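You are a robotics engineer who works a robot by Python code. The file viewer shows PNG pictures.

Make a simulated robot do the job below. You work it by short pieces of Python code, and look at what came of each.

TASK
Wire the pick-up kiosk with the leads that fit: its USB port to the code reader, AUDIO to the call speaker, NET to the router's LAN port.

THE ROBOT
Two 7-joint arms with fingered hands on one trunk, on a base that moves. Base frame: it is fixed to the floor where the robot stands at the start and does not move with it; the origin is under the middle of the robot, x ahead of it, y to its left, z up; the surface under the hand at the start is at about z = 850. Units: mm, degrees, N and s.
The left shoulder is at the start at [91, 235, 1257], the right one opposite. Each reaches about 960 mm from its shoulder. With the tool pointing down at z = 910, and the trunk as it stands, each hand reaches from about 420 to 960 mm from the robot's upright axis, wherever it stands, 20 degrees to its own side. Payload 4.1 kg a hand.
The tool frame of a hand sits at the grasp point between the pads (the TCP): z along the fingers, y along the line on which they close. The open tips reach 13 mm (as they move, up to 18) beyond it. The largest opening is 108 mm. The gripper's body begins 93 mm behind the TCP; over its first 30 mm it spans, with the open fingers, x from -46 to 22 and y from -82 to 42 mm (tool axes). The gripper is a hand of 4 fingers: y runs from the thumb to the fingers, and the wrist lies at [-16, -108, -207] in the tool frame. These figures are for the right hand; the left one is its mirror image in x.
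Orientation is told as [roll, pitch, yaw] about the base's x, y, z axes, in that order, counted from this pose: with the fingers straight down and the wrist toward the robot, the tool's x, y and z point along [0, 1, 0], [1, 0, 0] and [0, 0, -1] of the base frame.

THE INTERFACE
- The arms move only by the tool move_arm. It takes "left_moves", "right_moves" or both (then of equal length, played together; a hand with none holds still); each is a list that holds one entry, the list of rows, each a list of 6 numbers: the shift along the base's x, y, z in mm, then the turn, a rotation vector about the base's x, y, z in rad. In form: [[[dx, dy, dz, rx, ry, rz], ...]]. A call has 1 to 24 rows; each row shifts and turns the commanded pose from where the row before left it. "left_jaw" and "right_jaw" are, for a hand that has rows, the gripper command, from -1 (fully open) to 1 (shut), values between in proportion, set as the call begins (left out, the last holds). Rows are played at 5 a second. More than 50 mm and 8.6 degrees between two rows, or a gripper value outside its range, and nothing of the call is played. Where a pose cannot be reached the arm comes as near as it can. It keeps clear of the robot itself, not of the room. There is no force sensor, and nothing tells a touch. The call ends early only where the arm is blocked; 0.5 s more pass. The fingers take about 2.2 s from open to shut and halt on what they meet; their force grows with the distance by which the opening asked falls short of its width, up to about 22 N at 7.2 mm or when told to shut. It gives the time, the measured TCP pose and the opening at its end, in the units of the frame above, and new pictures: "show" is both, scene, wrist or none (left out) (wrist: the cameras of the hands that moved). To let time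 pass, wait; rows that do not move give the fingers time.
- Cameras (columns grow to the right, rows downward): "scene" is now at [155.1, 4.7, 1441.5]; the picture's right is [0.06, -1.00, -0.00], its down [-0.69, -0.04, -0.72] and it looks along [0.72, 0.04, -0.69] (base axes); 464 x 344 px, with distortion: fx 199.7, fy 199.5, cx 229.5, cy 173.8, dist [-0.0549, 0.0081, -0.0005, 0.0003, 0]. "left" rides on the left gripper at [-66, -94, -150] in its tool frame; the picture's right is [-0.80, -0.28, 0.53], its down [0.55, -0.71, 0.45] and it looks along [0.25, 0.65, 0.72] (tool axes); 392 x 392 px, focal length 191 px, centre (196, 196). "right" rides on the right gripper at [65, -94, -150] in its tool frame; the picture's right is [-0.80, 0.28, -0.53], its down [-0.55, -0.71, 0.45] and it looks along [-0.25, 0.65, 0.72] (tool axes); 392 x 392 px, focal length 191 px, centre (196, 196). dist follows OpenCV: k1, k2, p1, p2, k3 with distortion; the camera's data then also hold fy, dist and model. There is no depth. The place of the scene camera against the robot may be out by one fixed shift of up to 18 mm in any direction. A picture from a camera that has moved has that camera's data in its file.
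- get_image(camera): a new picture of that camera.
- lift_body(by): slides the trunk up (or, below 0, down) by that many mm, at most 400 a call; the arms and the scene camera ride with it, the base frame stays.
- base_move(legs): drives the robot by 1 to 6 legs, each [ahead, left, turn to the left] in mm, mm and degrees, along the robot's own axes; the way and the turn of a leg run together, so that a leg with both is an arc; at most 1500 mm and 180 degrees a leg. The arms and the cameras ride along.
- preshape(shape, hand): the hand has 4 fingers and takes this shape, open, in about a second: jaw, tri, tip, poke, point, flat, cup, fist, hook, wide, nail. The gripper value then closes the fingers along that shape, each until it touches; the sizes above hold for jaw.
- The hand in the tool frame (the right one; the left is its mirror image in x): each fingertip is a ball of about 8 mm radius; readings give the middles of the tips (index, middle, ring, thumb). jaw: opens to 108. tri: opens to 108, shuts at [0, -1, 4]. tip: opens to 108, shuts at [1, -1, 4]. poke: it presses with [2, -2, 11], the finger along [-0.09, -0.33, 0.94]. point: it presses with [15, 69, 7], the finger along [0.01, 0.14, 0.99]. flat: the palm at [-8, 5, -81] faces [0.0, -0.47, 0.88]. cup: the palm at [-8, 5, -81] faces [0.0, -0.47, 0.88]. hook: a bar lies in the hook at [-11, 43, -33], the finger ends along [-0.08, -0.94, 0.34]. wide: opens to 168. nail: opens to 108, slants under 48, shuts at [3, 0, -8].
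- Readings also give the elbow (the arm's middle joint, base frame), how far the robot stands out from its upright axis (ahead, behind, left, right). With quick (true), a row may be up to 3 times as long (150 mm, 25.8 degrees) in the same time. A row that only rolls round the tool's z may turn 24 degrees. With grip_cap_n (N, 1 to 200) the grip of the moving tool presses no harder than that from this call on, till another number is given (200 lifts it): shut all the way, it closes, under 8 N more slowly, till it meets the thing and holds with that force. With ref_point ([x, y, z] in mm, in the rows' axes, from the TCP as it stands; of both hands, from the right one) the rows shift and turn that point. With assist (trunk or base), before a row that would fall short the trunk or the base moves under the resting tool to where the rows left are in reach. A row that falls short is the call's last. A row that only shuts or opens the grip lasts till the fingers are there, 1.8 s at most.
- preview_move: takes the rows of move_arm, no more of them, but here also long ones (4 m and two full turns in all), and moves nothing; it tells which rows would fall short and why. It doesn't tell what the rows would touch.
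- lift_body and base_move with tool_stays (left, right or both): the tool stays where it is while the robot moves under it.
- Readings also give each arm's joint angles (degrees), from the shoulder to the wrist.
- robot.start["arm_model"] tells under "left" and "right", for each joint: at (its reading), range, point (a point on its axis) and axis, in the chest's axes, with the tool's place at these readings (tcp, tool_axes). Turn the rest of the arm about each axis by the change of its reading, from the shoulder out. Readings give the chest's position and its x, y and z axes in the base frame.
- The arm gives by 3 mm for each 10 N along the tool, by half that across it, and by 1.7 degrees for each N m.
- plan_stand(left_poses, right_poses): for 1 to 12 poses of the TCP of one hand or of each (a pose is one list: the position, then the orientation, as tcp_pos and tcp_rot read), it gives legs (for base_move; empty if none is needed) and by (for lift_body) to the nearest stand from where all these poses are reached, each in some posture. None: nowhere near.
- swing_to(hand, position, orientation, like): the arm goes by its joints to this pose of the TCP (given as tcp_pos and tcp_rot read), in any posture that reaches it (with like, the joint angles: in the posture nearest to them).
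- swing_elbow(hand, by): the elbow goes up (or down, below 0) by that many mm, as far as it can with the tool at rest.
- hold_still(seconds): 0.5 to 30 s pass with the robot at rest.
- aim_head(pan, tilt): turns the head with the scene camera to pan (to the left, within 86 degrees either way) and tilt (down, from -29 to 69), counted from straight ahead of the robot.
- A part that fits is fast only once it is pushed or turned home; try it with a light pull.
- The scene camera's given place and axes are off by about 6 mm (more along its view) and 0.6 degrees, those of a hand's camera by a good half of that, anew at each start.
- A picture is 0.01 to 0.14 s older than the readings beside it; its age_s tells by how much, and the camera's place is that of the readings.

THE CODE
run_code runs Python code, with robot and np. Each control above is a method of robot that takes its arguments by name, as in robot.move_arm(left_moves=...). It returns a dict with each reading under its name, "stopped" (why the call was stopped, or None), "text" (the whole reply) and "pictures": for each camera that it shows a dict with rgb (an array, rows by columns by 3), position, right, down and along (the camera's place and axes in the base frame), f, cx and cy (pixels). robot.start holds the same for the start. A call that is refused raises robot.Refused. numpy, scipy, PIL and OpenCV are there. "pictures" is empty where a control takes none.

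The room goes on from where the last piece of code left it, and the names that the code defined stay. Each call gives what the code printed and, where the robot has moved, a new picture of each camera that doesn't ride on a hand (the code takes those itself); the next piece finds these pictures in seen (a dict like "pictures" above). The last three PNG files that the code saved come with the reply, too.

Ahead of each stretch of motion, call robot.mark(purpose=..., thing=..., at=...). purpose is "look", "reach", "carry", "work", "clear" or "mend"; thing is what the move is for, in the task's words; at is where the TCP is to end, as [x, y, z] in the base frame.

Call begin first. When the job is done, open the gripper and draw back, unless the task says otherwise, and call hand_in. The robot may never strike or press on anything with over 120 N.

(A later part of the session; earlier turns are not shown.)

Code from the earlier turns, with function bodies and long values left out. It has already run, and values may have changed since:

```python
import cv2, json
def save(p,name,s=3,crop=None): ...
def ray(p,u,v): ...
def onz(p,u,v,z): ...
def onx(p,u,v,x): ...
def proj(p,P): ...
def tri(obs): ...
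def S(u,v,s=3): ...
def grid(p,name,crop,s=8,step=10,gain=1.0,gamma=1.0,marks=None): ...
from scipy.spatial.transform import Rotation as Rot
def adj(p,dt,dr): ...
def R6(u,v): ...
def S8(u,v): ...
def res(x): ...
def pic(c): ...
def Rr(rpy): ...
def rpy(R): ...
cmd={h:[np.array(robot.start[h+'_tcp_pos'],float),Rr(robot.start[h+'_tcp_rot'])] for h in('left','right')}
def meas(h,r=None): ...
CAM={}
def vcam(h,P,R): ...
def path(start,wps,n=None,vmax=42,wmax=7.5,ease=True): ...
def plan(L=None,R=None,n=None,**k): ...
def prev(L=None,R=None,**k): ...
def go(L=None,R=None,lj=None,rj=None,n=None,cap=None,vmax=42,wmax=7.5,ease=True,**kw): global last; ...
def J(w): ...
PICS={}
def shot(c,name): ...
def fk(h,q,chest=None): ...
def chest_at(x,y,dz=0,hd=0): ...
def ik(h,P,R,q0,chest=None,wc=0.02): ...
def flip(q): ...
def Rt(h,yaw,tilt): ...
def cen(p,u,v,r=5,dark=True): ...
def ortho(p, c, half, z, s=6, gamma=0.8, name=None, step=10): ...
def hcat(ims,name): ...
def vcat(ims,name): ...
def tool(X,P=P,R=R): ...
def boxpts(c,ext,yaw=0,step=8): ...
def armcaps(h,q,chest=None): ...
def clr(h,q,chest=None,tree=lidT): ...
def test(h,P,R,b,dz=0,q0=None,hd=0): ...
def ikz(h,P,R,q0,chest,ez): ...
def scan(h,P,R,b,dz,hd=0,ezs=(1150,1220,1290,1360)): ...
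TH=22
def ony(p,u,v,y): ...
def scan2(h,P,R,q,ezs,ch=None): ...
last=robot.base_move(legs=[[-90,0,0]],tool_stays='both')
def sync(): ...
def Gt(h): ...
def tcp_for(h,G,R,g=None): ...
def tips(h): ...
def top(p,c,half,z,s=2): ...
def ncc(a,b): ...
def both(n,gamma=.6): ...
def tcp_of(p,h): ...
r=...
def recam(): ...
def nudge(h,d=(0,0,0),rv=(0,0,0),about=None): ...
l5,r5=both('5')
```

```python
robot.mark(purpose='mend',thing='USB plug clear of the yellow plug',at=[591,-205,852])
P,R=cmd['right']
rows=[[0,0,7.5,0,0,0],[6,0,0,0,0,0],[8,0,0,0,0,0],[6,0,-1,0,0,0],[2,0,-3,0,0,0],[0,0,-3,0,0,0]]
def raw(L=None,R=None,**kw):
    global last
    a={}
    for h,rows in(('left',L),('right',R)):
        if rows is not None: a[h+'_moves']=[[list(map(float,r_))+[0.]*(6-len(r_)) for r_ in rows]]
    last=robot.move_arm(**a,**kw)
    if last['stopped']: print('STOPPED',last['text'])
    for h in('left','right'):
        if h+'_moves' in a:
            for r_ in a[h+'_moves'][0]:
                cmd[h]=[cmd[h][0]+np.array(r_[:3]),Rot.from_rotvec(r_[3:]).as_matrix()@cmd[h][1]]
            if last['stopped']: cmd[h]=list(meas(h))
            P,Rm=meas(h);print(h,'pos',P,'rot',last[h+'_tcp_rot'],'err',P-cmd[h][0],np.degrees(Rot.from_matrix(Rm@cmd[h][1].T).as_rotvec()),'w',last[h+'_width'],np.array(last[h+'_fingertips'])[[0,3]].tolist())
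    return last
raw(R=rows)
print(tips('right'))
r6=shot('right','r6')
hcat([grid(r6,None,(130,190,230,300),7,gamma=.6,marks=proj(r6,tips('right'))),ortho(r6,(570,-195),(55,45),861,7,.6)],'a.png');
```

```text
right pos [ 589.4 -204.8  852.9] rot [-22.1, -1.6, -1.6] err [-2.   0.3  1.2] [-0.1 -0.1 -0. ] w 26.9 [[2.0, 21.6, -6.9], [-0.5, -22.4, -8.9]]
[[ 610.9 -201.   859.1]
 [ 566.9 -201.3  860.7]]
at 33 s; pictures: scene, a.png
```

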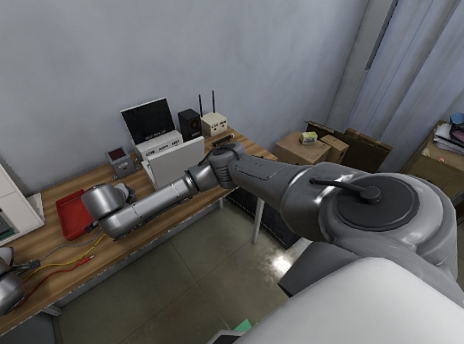

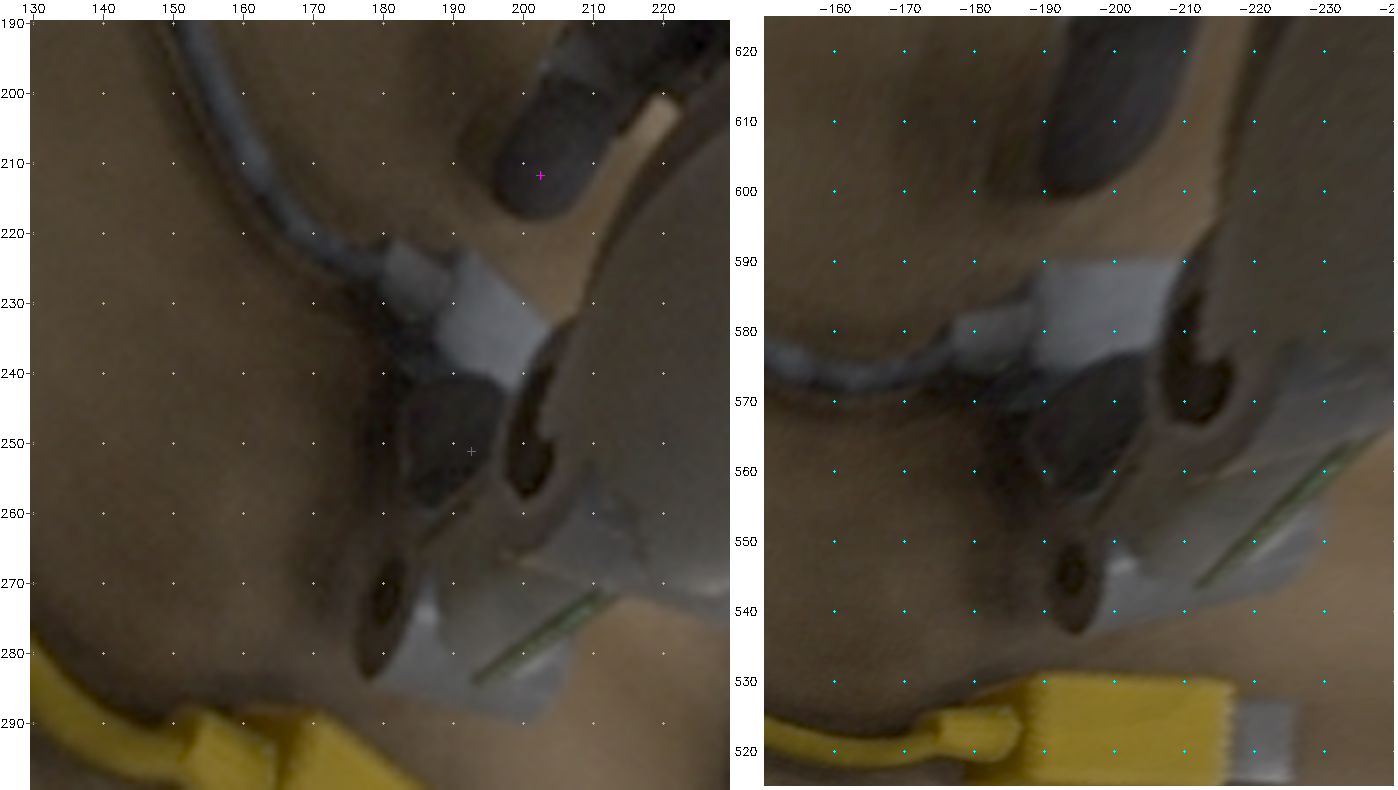

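```python
robot.mark(purpose='reach',thing='USB lead',at=[590,-205,852])
raw(L=[[0,0,0]]*3,R=[[0,0,0]]*3,left_jaw=1,right_jaw=1,grip_cap_n=7)
print(last['time'])
l7,r7=both('7')
print(tips('left'),tips('right'))
```

```text
left pos [584.4 177.5 852.2] rot [21.8, -1.6, -2.7] err [ 0.  -3.6 -0.5] [-0.3 -0.1 -0.4] w 13.7 [[-1.7, 16.3, -8.2], [-1.7, -13.2, -8.4]]
right pos [ 589.3 -204.6  852.8] rot [-22.1, -1.6, -1.6] err [-2.1  0.5  1.1] [-0.1 -0.1 -0. ] w 14.4 [[1.8, 13.3, -8.2], [1.3, -14.5, -9.1]]
34.5
[[600.3 172.1 859.6]
 [570.8 173.4 859. ]] [[ 602.5 -200.2  860.1]
 [ 574.7 -199.6  860.3]]
at 34 s; pictures: scene, b.png
```

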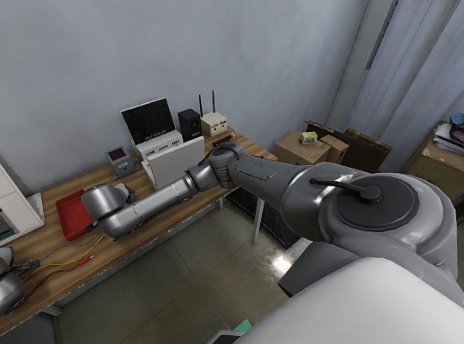

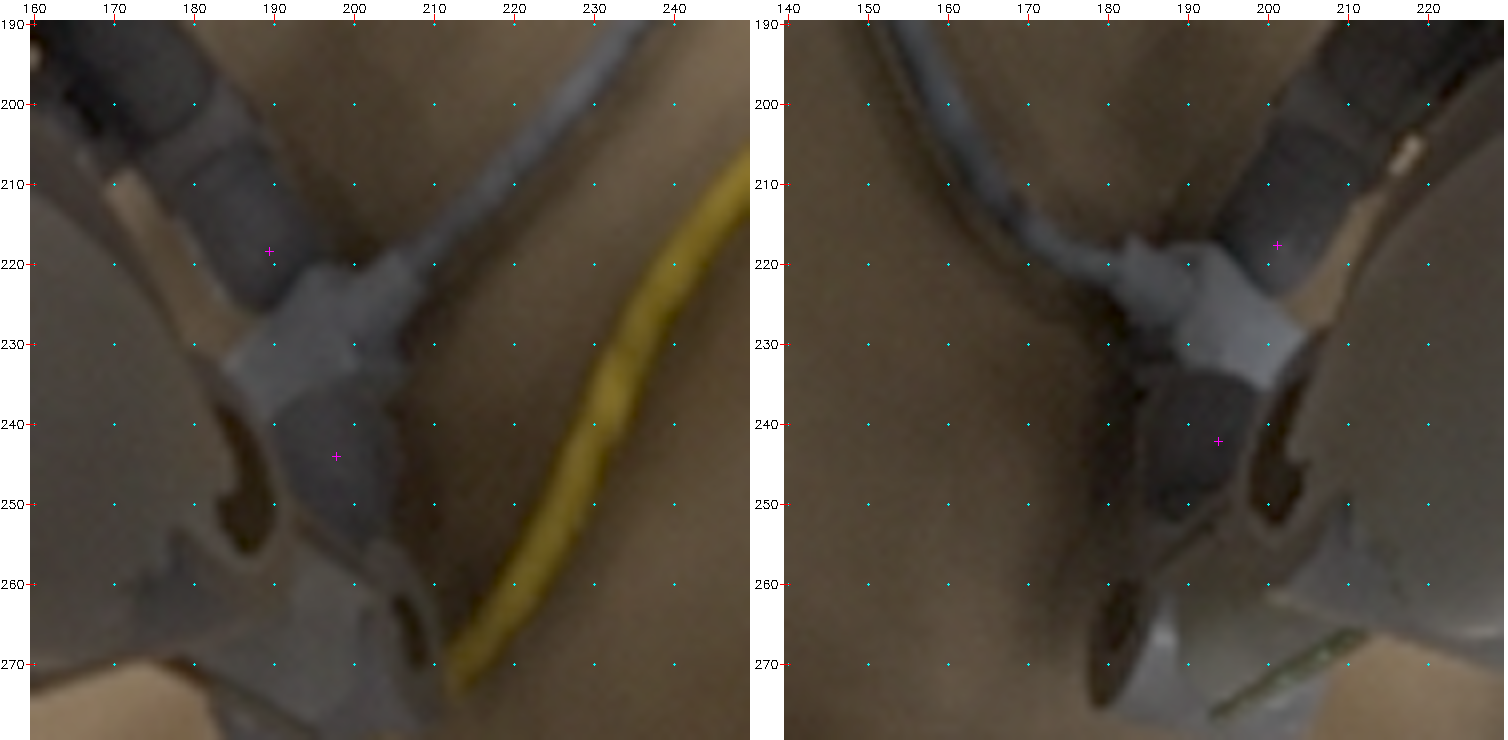

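```python
robot.mark(purpose='carry',thing='USB lead',at=[745,-367,885])
rows=[[0,0,0],[0,0,4],[0,0,8],[0,0,8],[0,0,10],[0,0,15],[0,0,15]]
raw(L=rows,R=rows,grip_cap_n=15)
l8,r8=both('8')
hcat([cv2.resize(l8['rgb'],None,fx=2,fy=2),cv2.resize(r8['rgb'],None,fx=2,fy=2)],'a.png');
```

```text
left pos [583.9 177.4 910.2] rot [21.8, -1.6, -2.7] err [-0.5 -3.7 -2.5] [-0.3 -0.1 -0.4] w 12.6 [[-2.0, 14.7, -8.0], [-1.3, -13.3, -8.9]]
right pos [ 588.5 -204.6  913.2] rot [-22.1, -1.6, -1.6] err [-2.9  0.5  1.5] [-0.1 -0.1 -0. ] w 12.3 [[2.4, 13.0, -7.6], [1.3, -14.5, -9.1]]
at 36 s; pictures: scene, b.png, a.png
```

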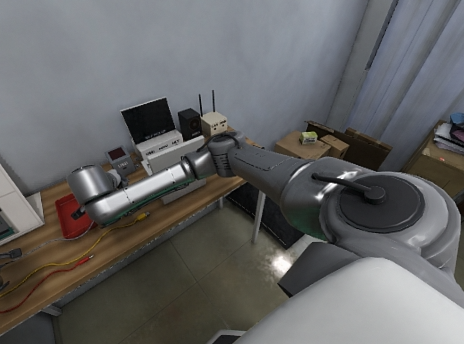

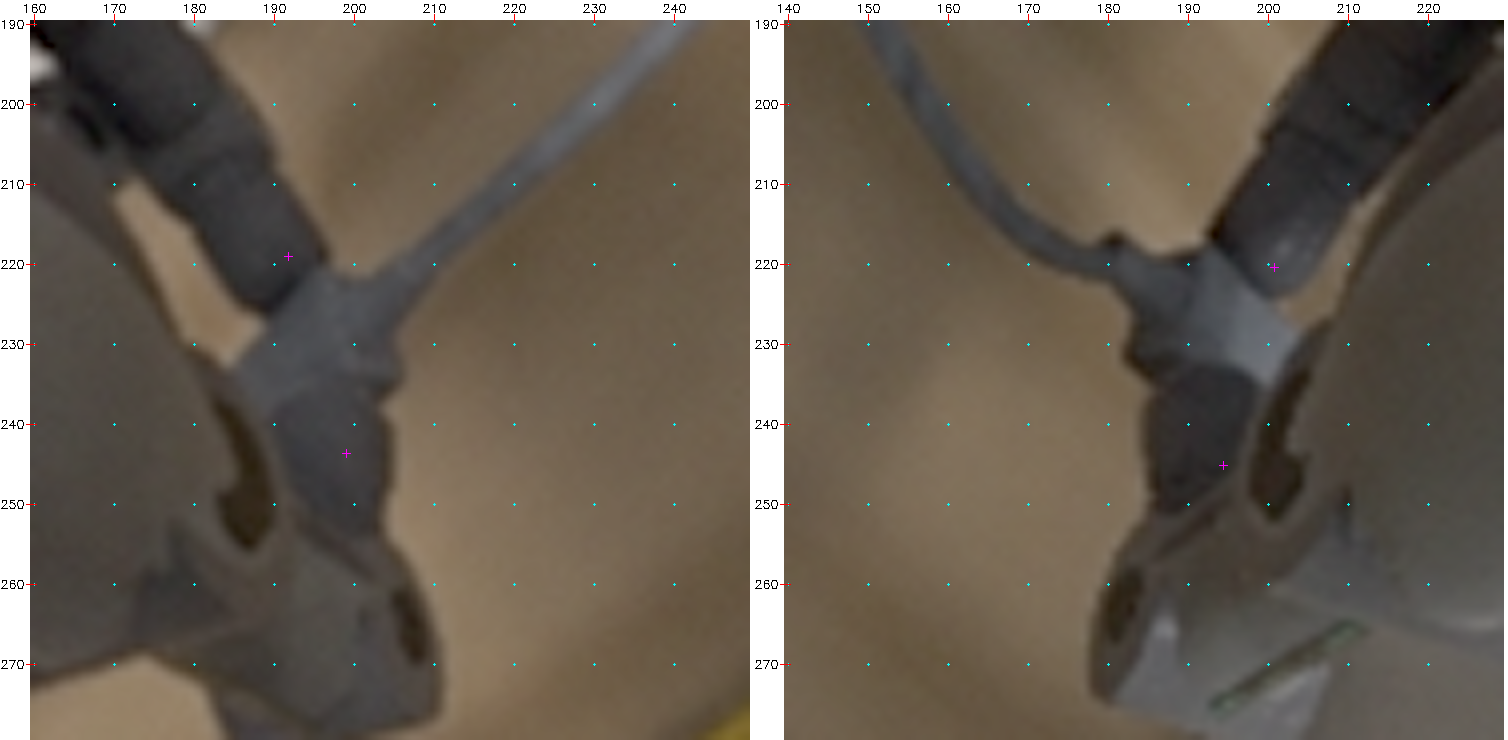

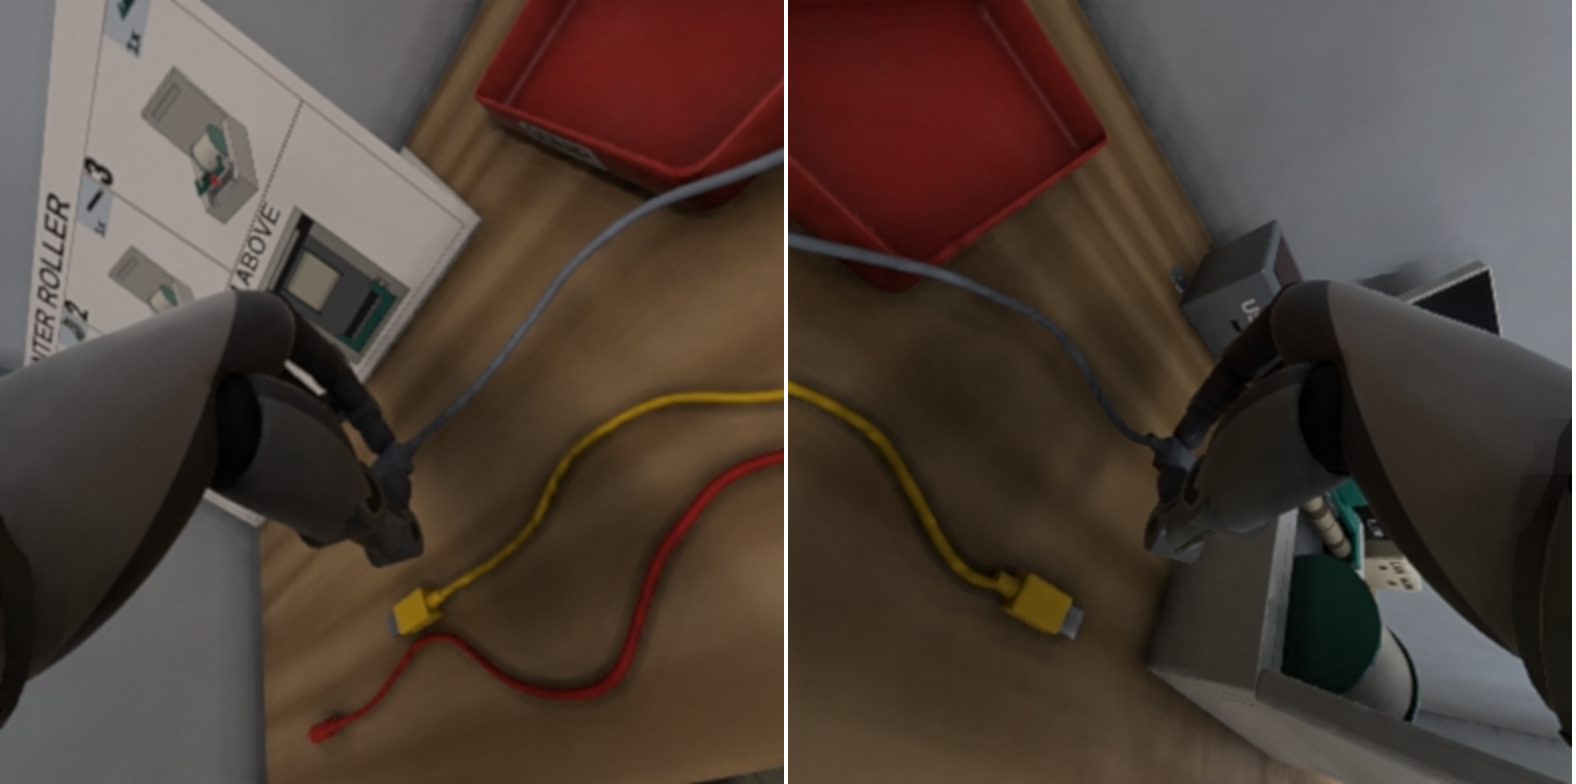

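```python
def Rw_(h,yaw,tilt=TH,pitch=-1.5):
    return Rot.from_euler('z',yaw,degrees=True).as_matrix()@Rot.from_euler('y',pitch,degrees=True).as_matrix()@Rt(h,0,tilt)
print(np.degrees(Rot.from_matrix(Rw_('right',-1.6)@cmd['right'][1].T).as_rotvec()))
Rw=[([590,-175,990],Rw_('right',20)),([592,-130,1040],Rw_('right',55)),([590,-95,1050],Rw_('right',87))]
Lw=[([580,145,990],Rw_('left',-22)),([560,85,1045],Rw_('left',-57)),([545,40,1055],Rw_('left',-90))]
qR=np.array(last['right_joint angles']);qL=np.array(last['left_joint angles'])
for h,ws,q in(('right',Rw,qR),('left',Lw,qL)):
    for P,R in ws:
        q,e,m=ik(h,np.array(P,float),R,q);print(h,q.round(),round(e),round(m),clr(h,q),fk(h,q)[2][3])
    for s in(.3,.6,1):
        print('   ',clr(h,q,chest_at(-88+s*178,-122-s*158,5)))
print(proj(vcam('right',*Rw[-1]),[Lw[-1][0],np.array(Lw[-1][0])+[28,0,5]]))
prev(L=Lw,R=Rw);
```

```text
[-0.  0. -0.]
right [ 74.  37. -80. 108.  34. -85.  64.] 0 30 [89, 50, 100, 78, 90, 112] [ 358.3 -479.9 1195.9]
right [ 77.  43. -76. 110.  44. -61.  33.] 0 34 [121, 74, 100, 95, 107, 124] [ 352.6 -506.1 1230.7]
right [ 75.  42. -68. 105.  71. -50. -13.] 0 39 [114, 81, 109, 103, 117, 93] [ 353.  -503.2 1221.8]
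    [107, 72, 88, 90, 102, 60]
    [124, 73, 83, 108, 120, 57]
    [152, 108, 117, 170, 182, 113]
left [ 53.  60. -61. 118.  32. -74.  44.] 0 26 [590, 352, 354, 367, 370, 329] [ 244.   399.4 1163.1]
left [ 58.  66. -58. 123.  54. -57.  12.] 0 21 [591, 378, 379, 358, 316, 375] [ 237.1  416.2 1209.8]
left [ 59.  64. -51. 118.  86. -54. -34.] 0 26 [590, 385, 386, 347, 284, 408] [ 251.1  404.3 1208.3]
    [519, 336, 335, 304, 243, 357]
    [451, 295, 292, 269, 213, 312]
    [360, 250, 246, 243, 203, 262]
[[202.7 123.6]
 [216.9 139.4]]
13 every row is in reach
left fingertips at the last pose, as now bent (base frame): [[541.0, 23.0, 1061.0], [531.0, 42.0, 1116.0], [544.0, 43.0, 1130.0], [542.0, 50.0, 1061.0]]
right fingertips at the last pose, as now bent (base frame): [[585.0, -82.0, 1057.0], [573.0, -99.0, 1113.0], [587.0, -102.0, 1126.0], [584.0, -110.0, 1058.0]]
at 36 s; pictures: scene
```

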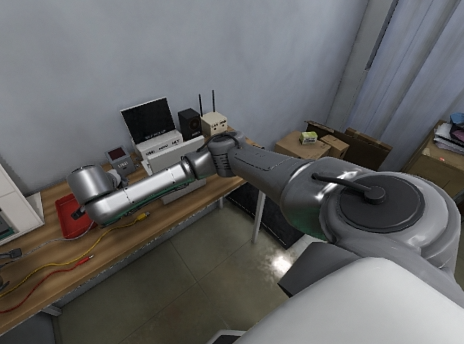

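```python
go(L=Lw,R=Rw)
print(last['left_elbow'],last['right_elbow'],clr('right',last['right_joint angles']))
l9,r9=both('9')
hcat([cv2.resize(l9['rgb'],None,fx=2,fy=2),cv2.resize(r9['rgb'],None,fx=2,fy=2)],'a.png');
grid(r9,'c.png',(170,90,250,170),12,gamma=.6,marks=proj(r9,tips('left')));
```

```text
left n 13 pos [ 545.5   37.2 1052.5] rot [21.9, -1.8, -90.4] err [ 0.5 -2.8 -2.5] [-0.3  0.1 -0.4] w 11.7
right n 13 pos [ 590.4  -94.3 1051. ] rot [-21.9, -1.7, 86.8] err [0.4 0.7 1. ] [ 0.2  0.1 -0.2] w 11.3
[247.8, 407.0, 1255.0] [353.4, -510.4, 1242.5] [129, 90, 113, 107, 120, 99]
at 40 s; pictures: scene, b.png, a.png, c.png
```

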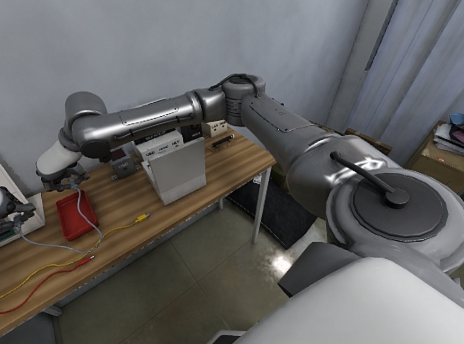

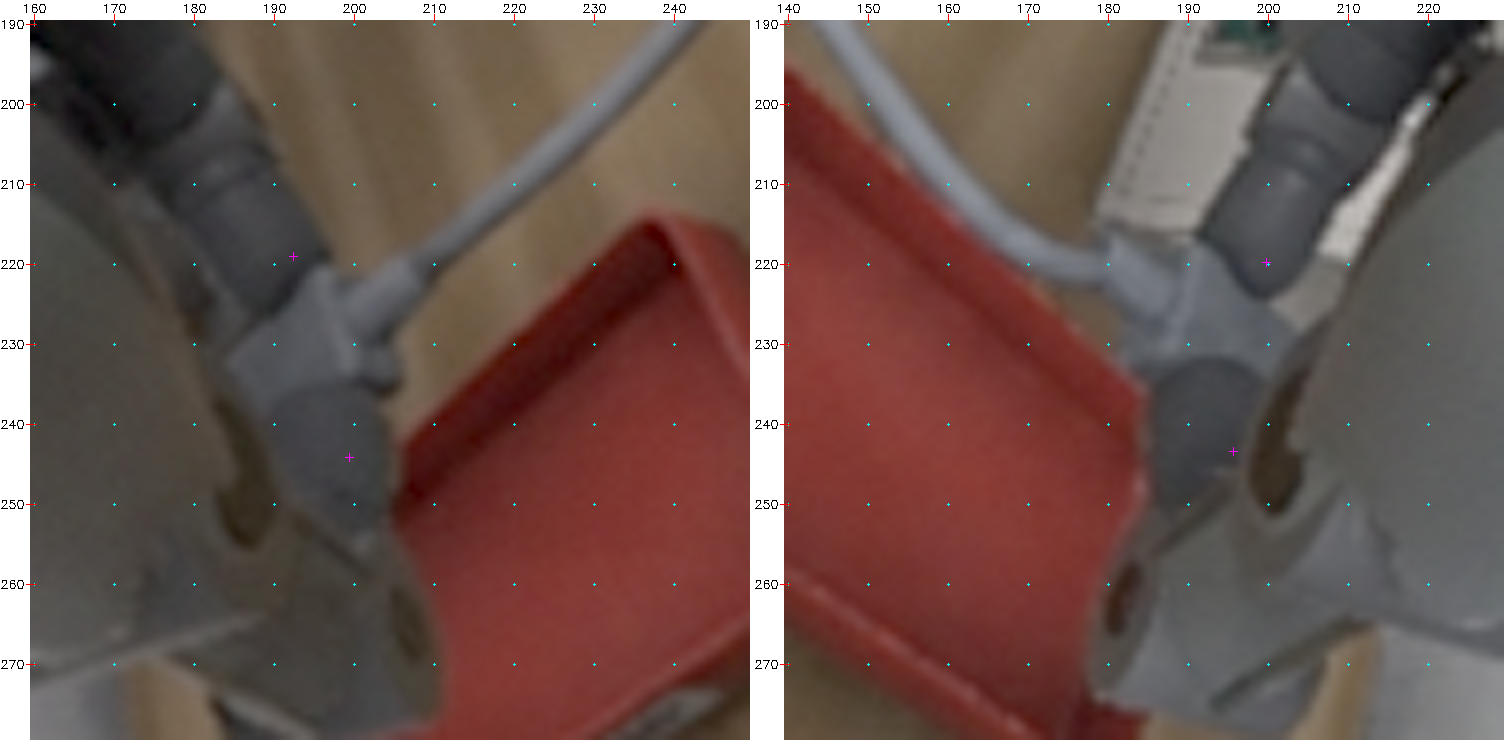

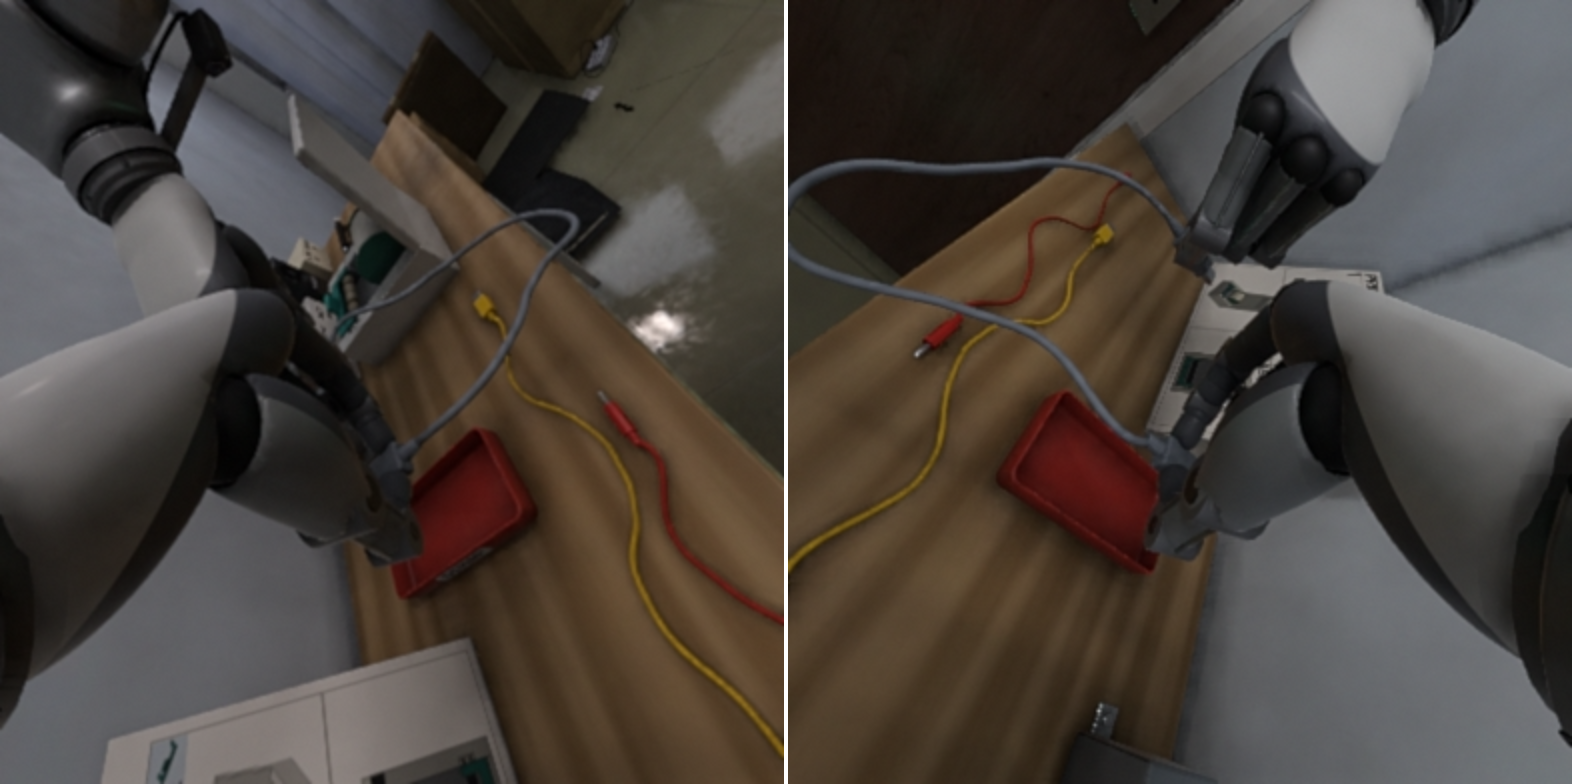

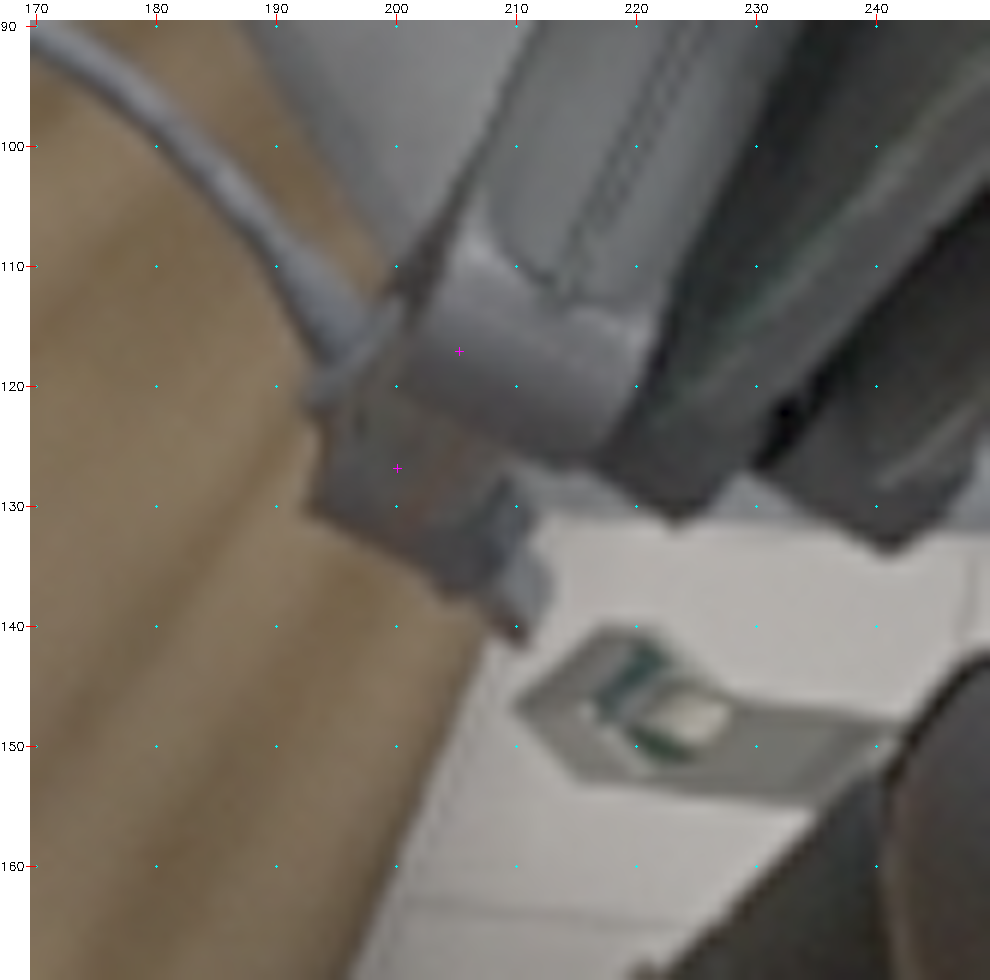

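```python
import time
print('apex',tri([(r9,0,105),(l9,288,112)]))
robot.mark(purpose='carry',thing='USB lead',at=[728,-140,1052])
b0=np.array(last['robot x, y, heading'])
last=robot.aim_head(pan=-3,tilt=48)
last=robot.base_move(legs=[[183,-178,0]])
print(last['text'])
sync()
l10,r10=both('10')
hcat([cv2.resize(l10['rgb'],None,fx=2,fy=2),cv2.resize(r10['rgb'],None,fx=2,fy=2)],'a.png');
```

```text
apex (array([413.4, -68.2, 966.7]), [0.2, 0.2])
time: 43.5
left_tcp_pos: [723.2, -138.6, 1054.0]
left_tcp_rot: [22.0, -1.8, -90.1]
left_width: 12.7
left_shape: nail
left_fingertips: [[-2.8, 14.5, -8.7], [8.4, -2.5, -63.7], [26.5, -4.3, -70.7], [-0.4, -13.4, -9.3]]
left_joint angles: [66.3, 67.5, -62.2, 118.6, 88.5, -45.6, -33.1]
left_elbow: [426.1, 230.4, 1253.9]
right_tcp_pos: [767.0, -269.9, 1051.3]
right_tcp_rot: [-22.2, -1.6, 87.1]
right_width: 10.4
right_shape: nail
right_fingertips: [[2.2, 13.3, -6.8], [-8.7, -2.6, -63.5], [-26.6, -5.3, -70.2], [1.2, -14.7, -8.9]]
right_joint angles: [77.0, 42.8, -71.1, 105.7, 69.9, -47.3, -10.2]
right_elbow: [530.9, -686.4, 1241.2]
trunk travel left (down, up): [-757.0, 183.0]
robot x, y, heading: [91.6, -300.2, 0.2]
stands out: [710.0, 289.0, 596.0, 448.0]
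chest position: [92.4, -298.2, 1251.0]
chest axes: [[1.0, 0.0034, -0.0044], [-0.0034, 1.0, -0.0009], [0.0044, 0.0009, 1.0]]
head pan, tilt: [-3.0, 48.0]
at 44 s; pictures: scene, b.png, a.png
```

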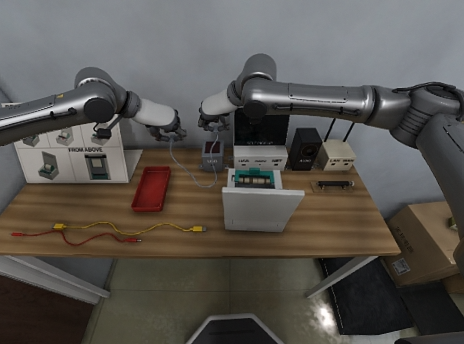

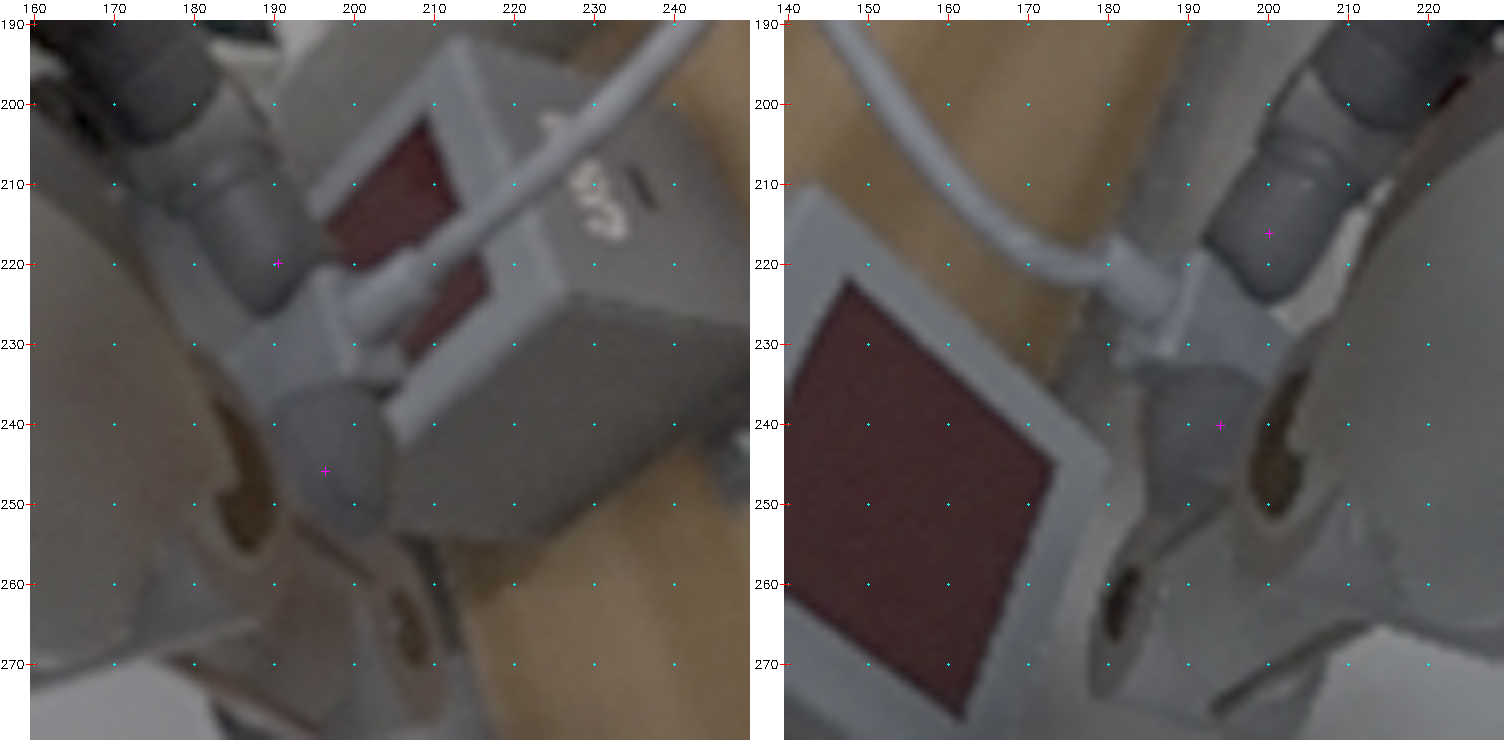

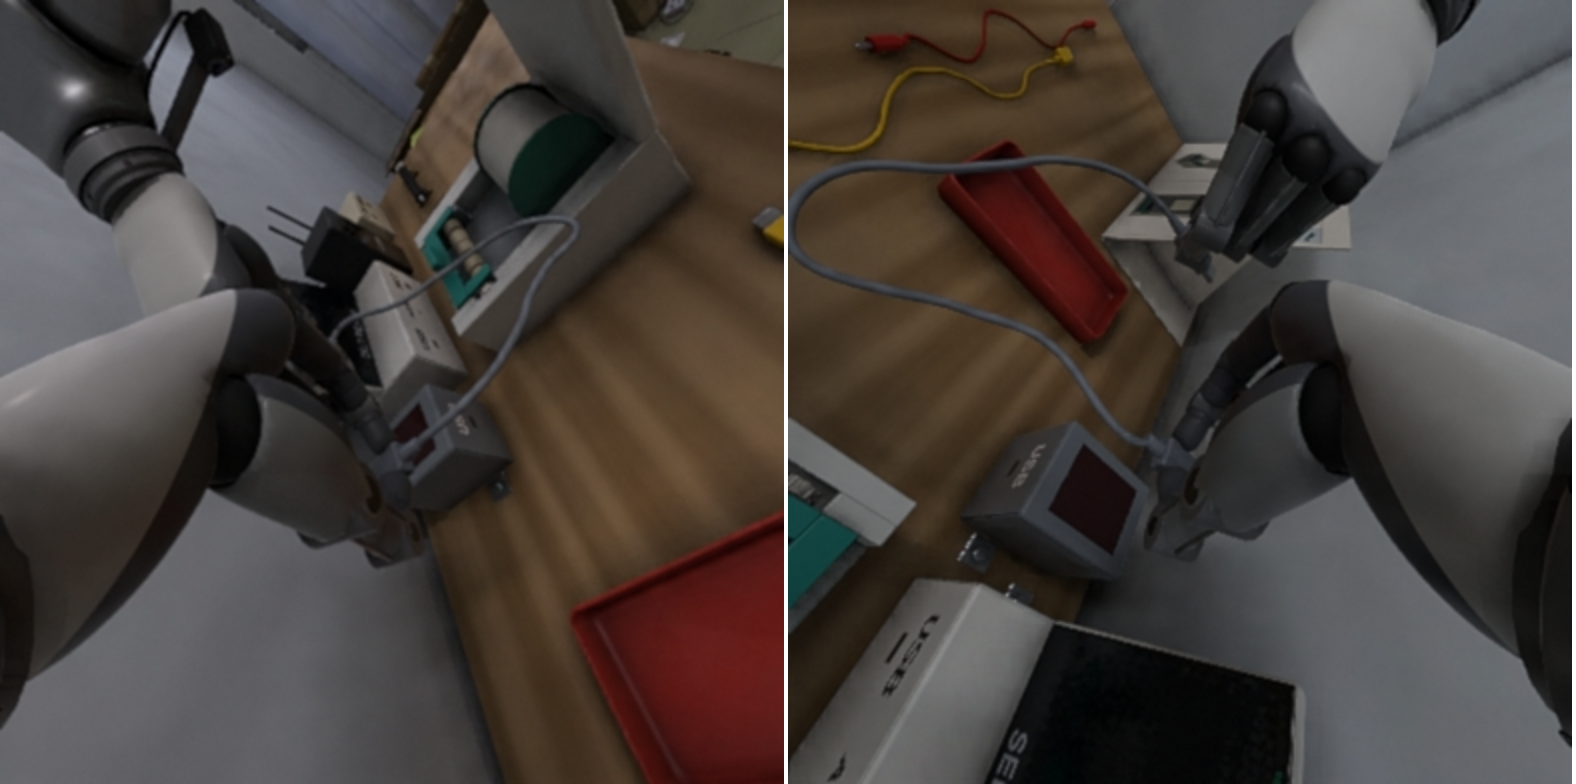

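```python
robot.mark(purpose='carry',thing='USB lead to the code reader',at=[755,-250,882])
Lw=[([735,-222,955],Rw_('left',-90.5))];Rw=[([750,-372,1010],Rw_('right',87))]
qR=np.array(last['right_joint angles']);qL=np.array(last['left_joint angles'])
for h,ws,q in(('right',Rw+[([745,-368,883],Rw_('right',87))],qR),('left',Lw+[([755,-250,883],Rw_('left',-90))],qL)):
    for P,R in ws:
        q,e,m=ik(h,np.array(P,float),R,q);print(h,q.round(),round(e),round(m),clr(h,q),fk(h,q)[2][3])
go(L=Lw,R=Rw,vmax=35)
print(last['left_elbow'],last['right_elbow'],clr('right',last['right_joint angles']))
l11,r11=both('11')
hcat([cv2.resize(l11['rgb'],None,fx=2,fy=2),cv2.resize(r11['rgb'],None,fx=2,fy=2)],'a.png');
```

```text
right [ 64.  53. -64. 112.  71. -48. -21.] 0 32 [206, 85, 84, 147, 161, 88] [ 480.6 -760.4 1198.1]
right [ 51.  45. -63. 105.  60. -44. -26.] 0 39 [183, 41, 45, 119, 151, 80] [ 458.1 -741.2 1101.9]
left [ 59.  51. -65. 111.  69. -45. -26.] 0 33 [328, 129, 123, 163, 153, 161] [ 468.   167.  1161.1]
left [ 53.  41. -64. 101.  64. -45. -31.] 0 43 [304, 109, 101, 164, 166, 147] [ 470.8  124.6 1099.9]
left n 5 pos [ 733.6 -221.4  954.8] rot [22.2, -1.7, -90.5] err [-1.4  0.6 -0.2] [-0.2 -0.2  0. ] w 12.4
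right n 5 pos [ 753.5 -373.4 1010.6] rot [-22.3, -1.7, 87.0] err [ 3.5 -1.4  0.6] [ 0.2 -0.3 -0. ] w 10.1
[467.2, 168.5, 1178.4] [482.6, -763.4, 1226.8] [215, 87, 82, 146, 160, 87]
at 45 s; pictures: scene, b.png, a.png
```

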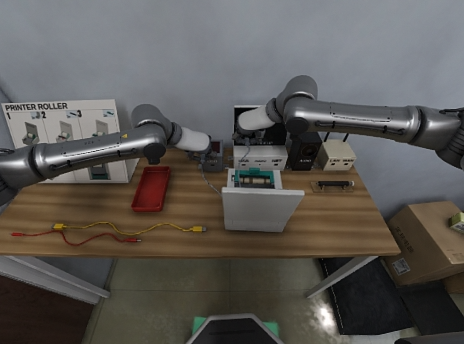

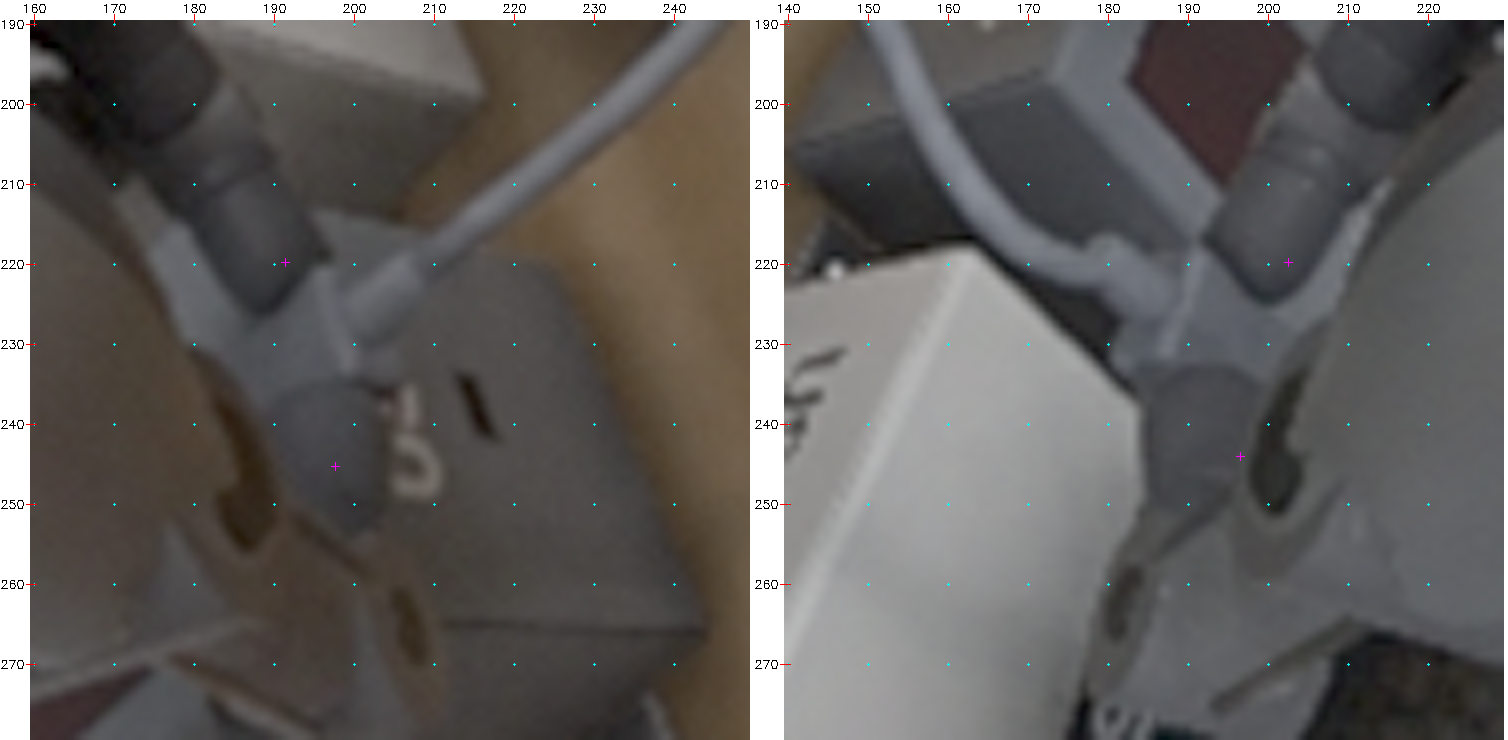

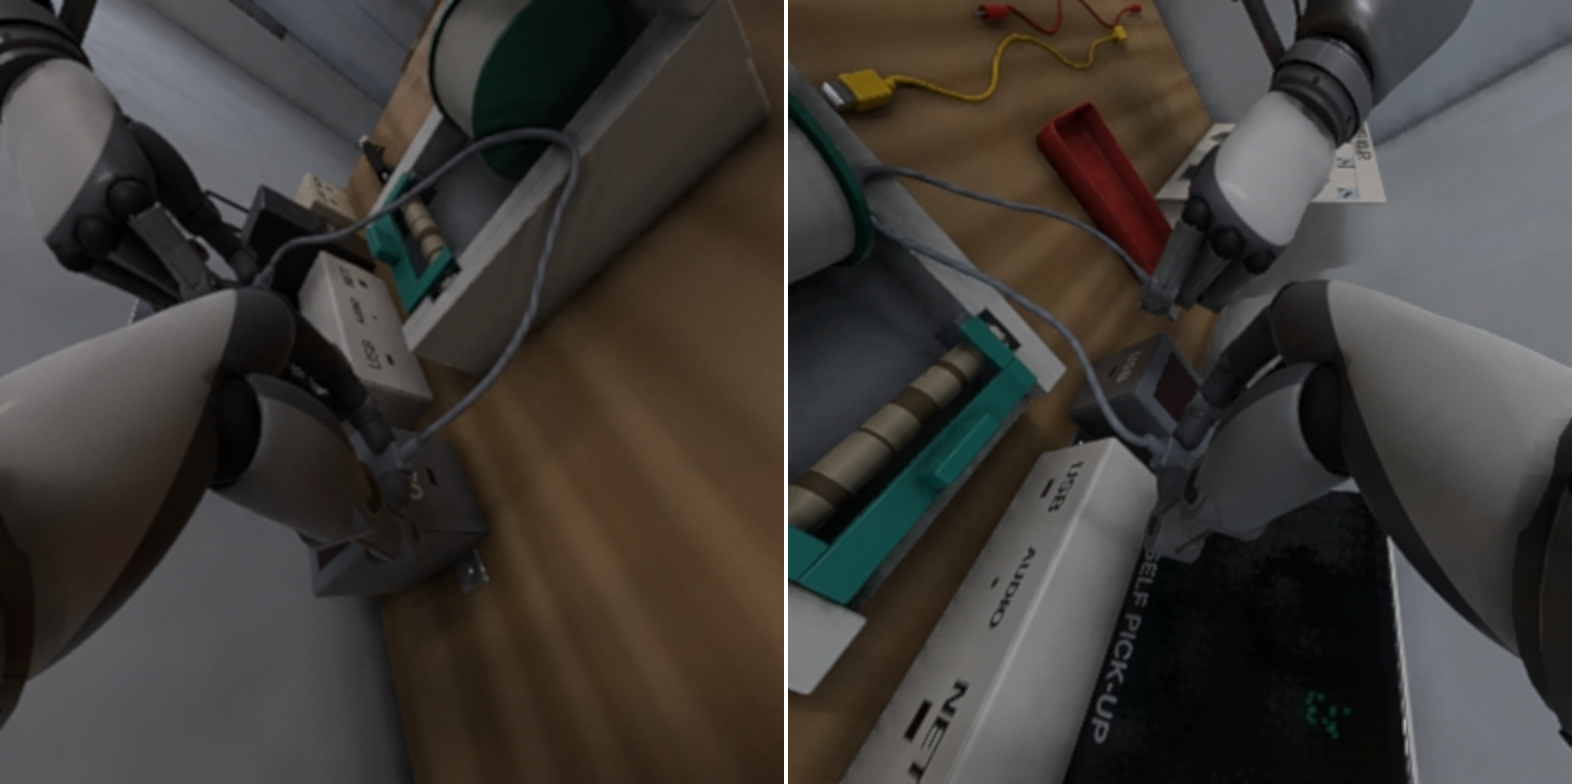

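```python
grid(r11,'a.png',(0,150,240,392),5,gamma=.7)
grid(r10,'b.png',(0,190,270,392),5,gamma=.7)
hcat([grid(l10,None,(165,120,265,260),7,gamma=.6),grid(l11,None,(145,120,250,300),6,gamma=.6)],'c.png');
```

```text
at 45 s; pictures: a.png, b.png, c.png
```

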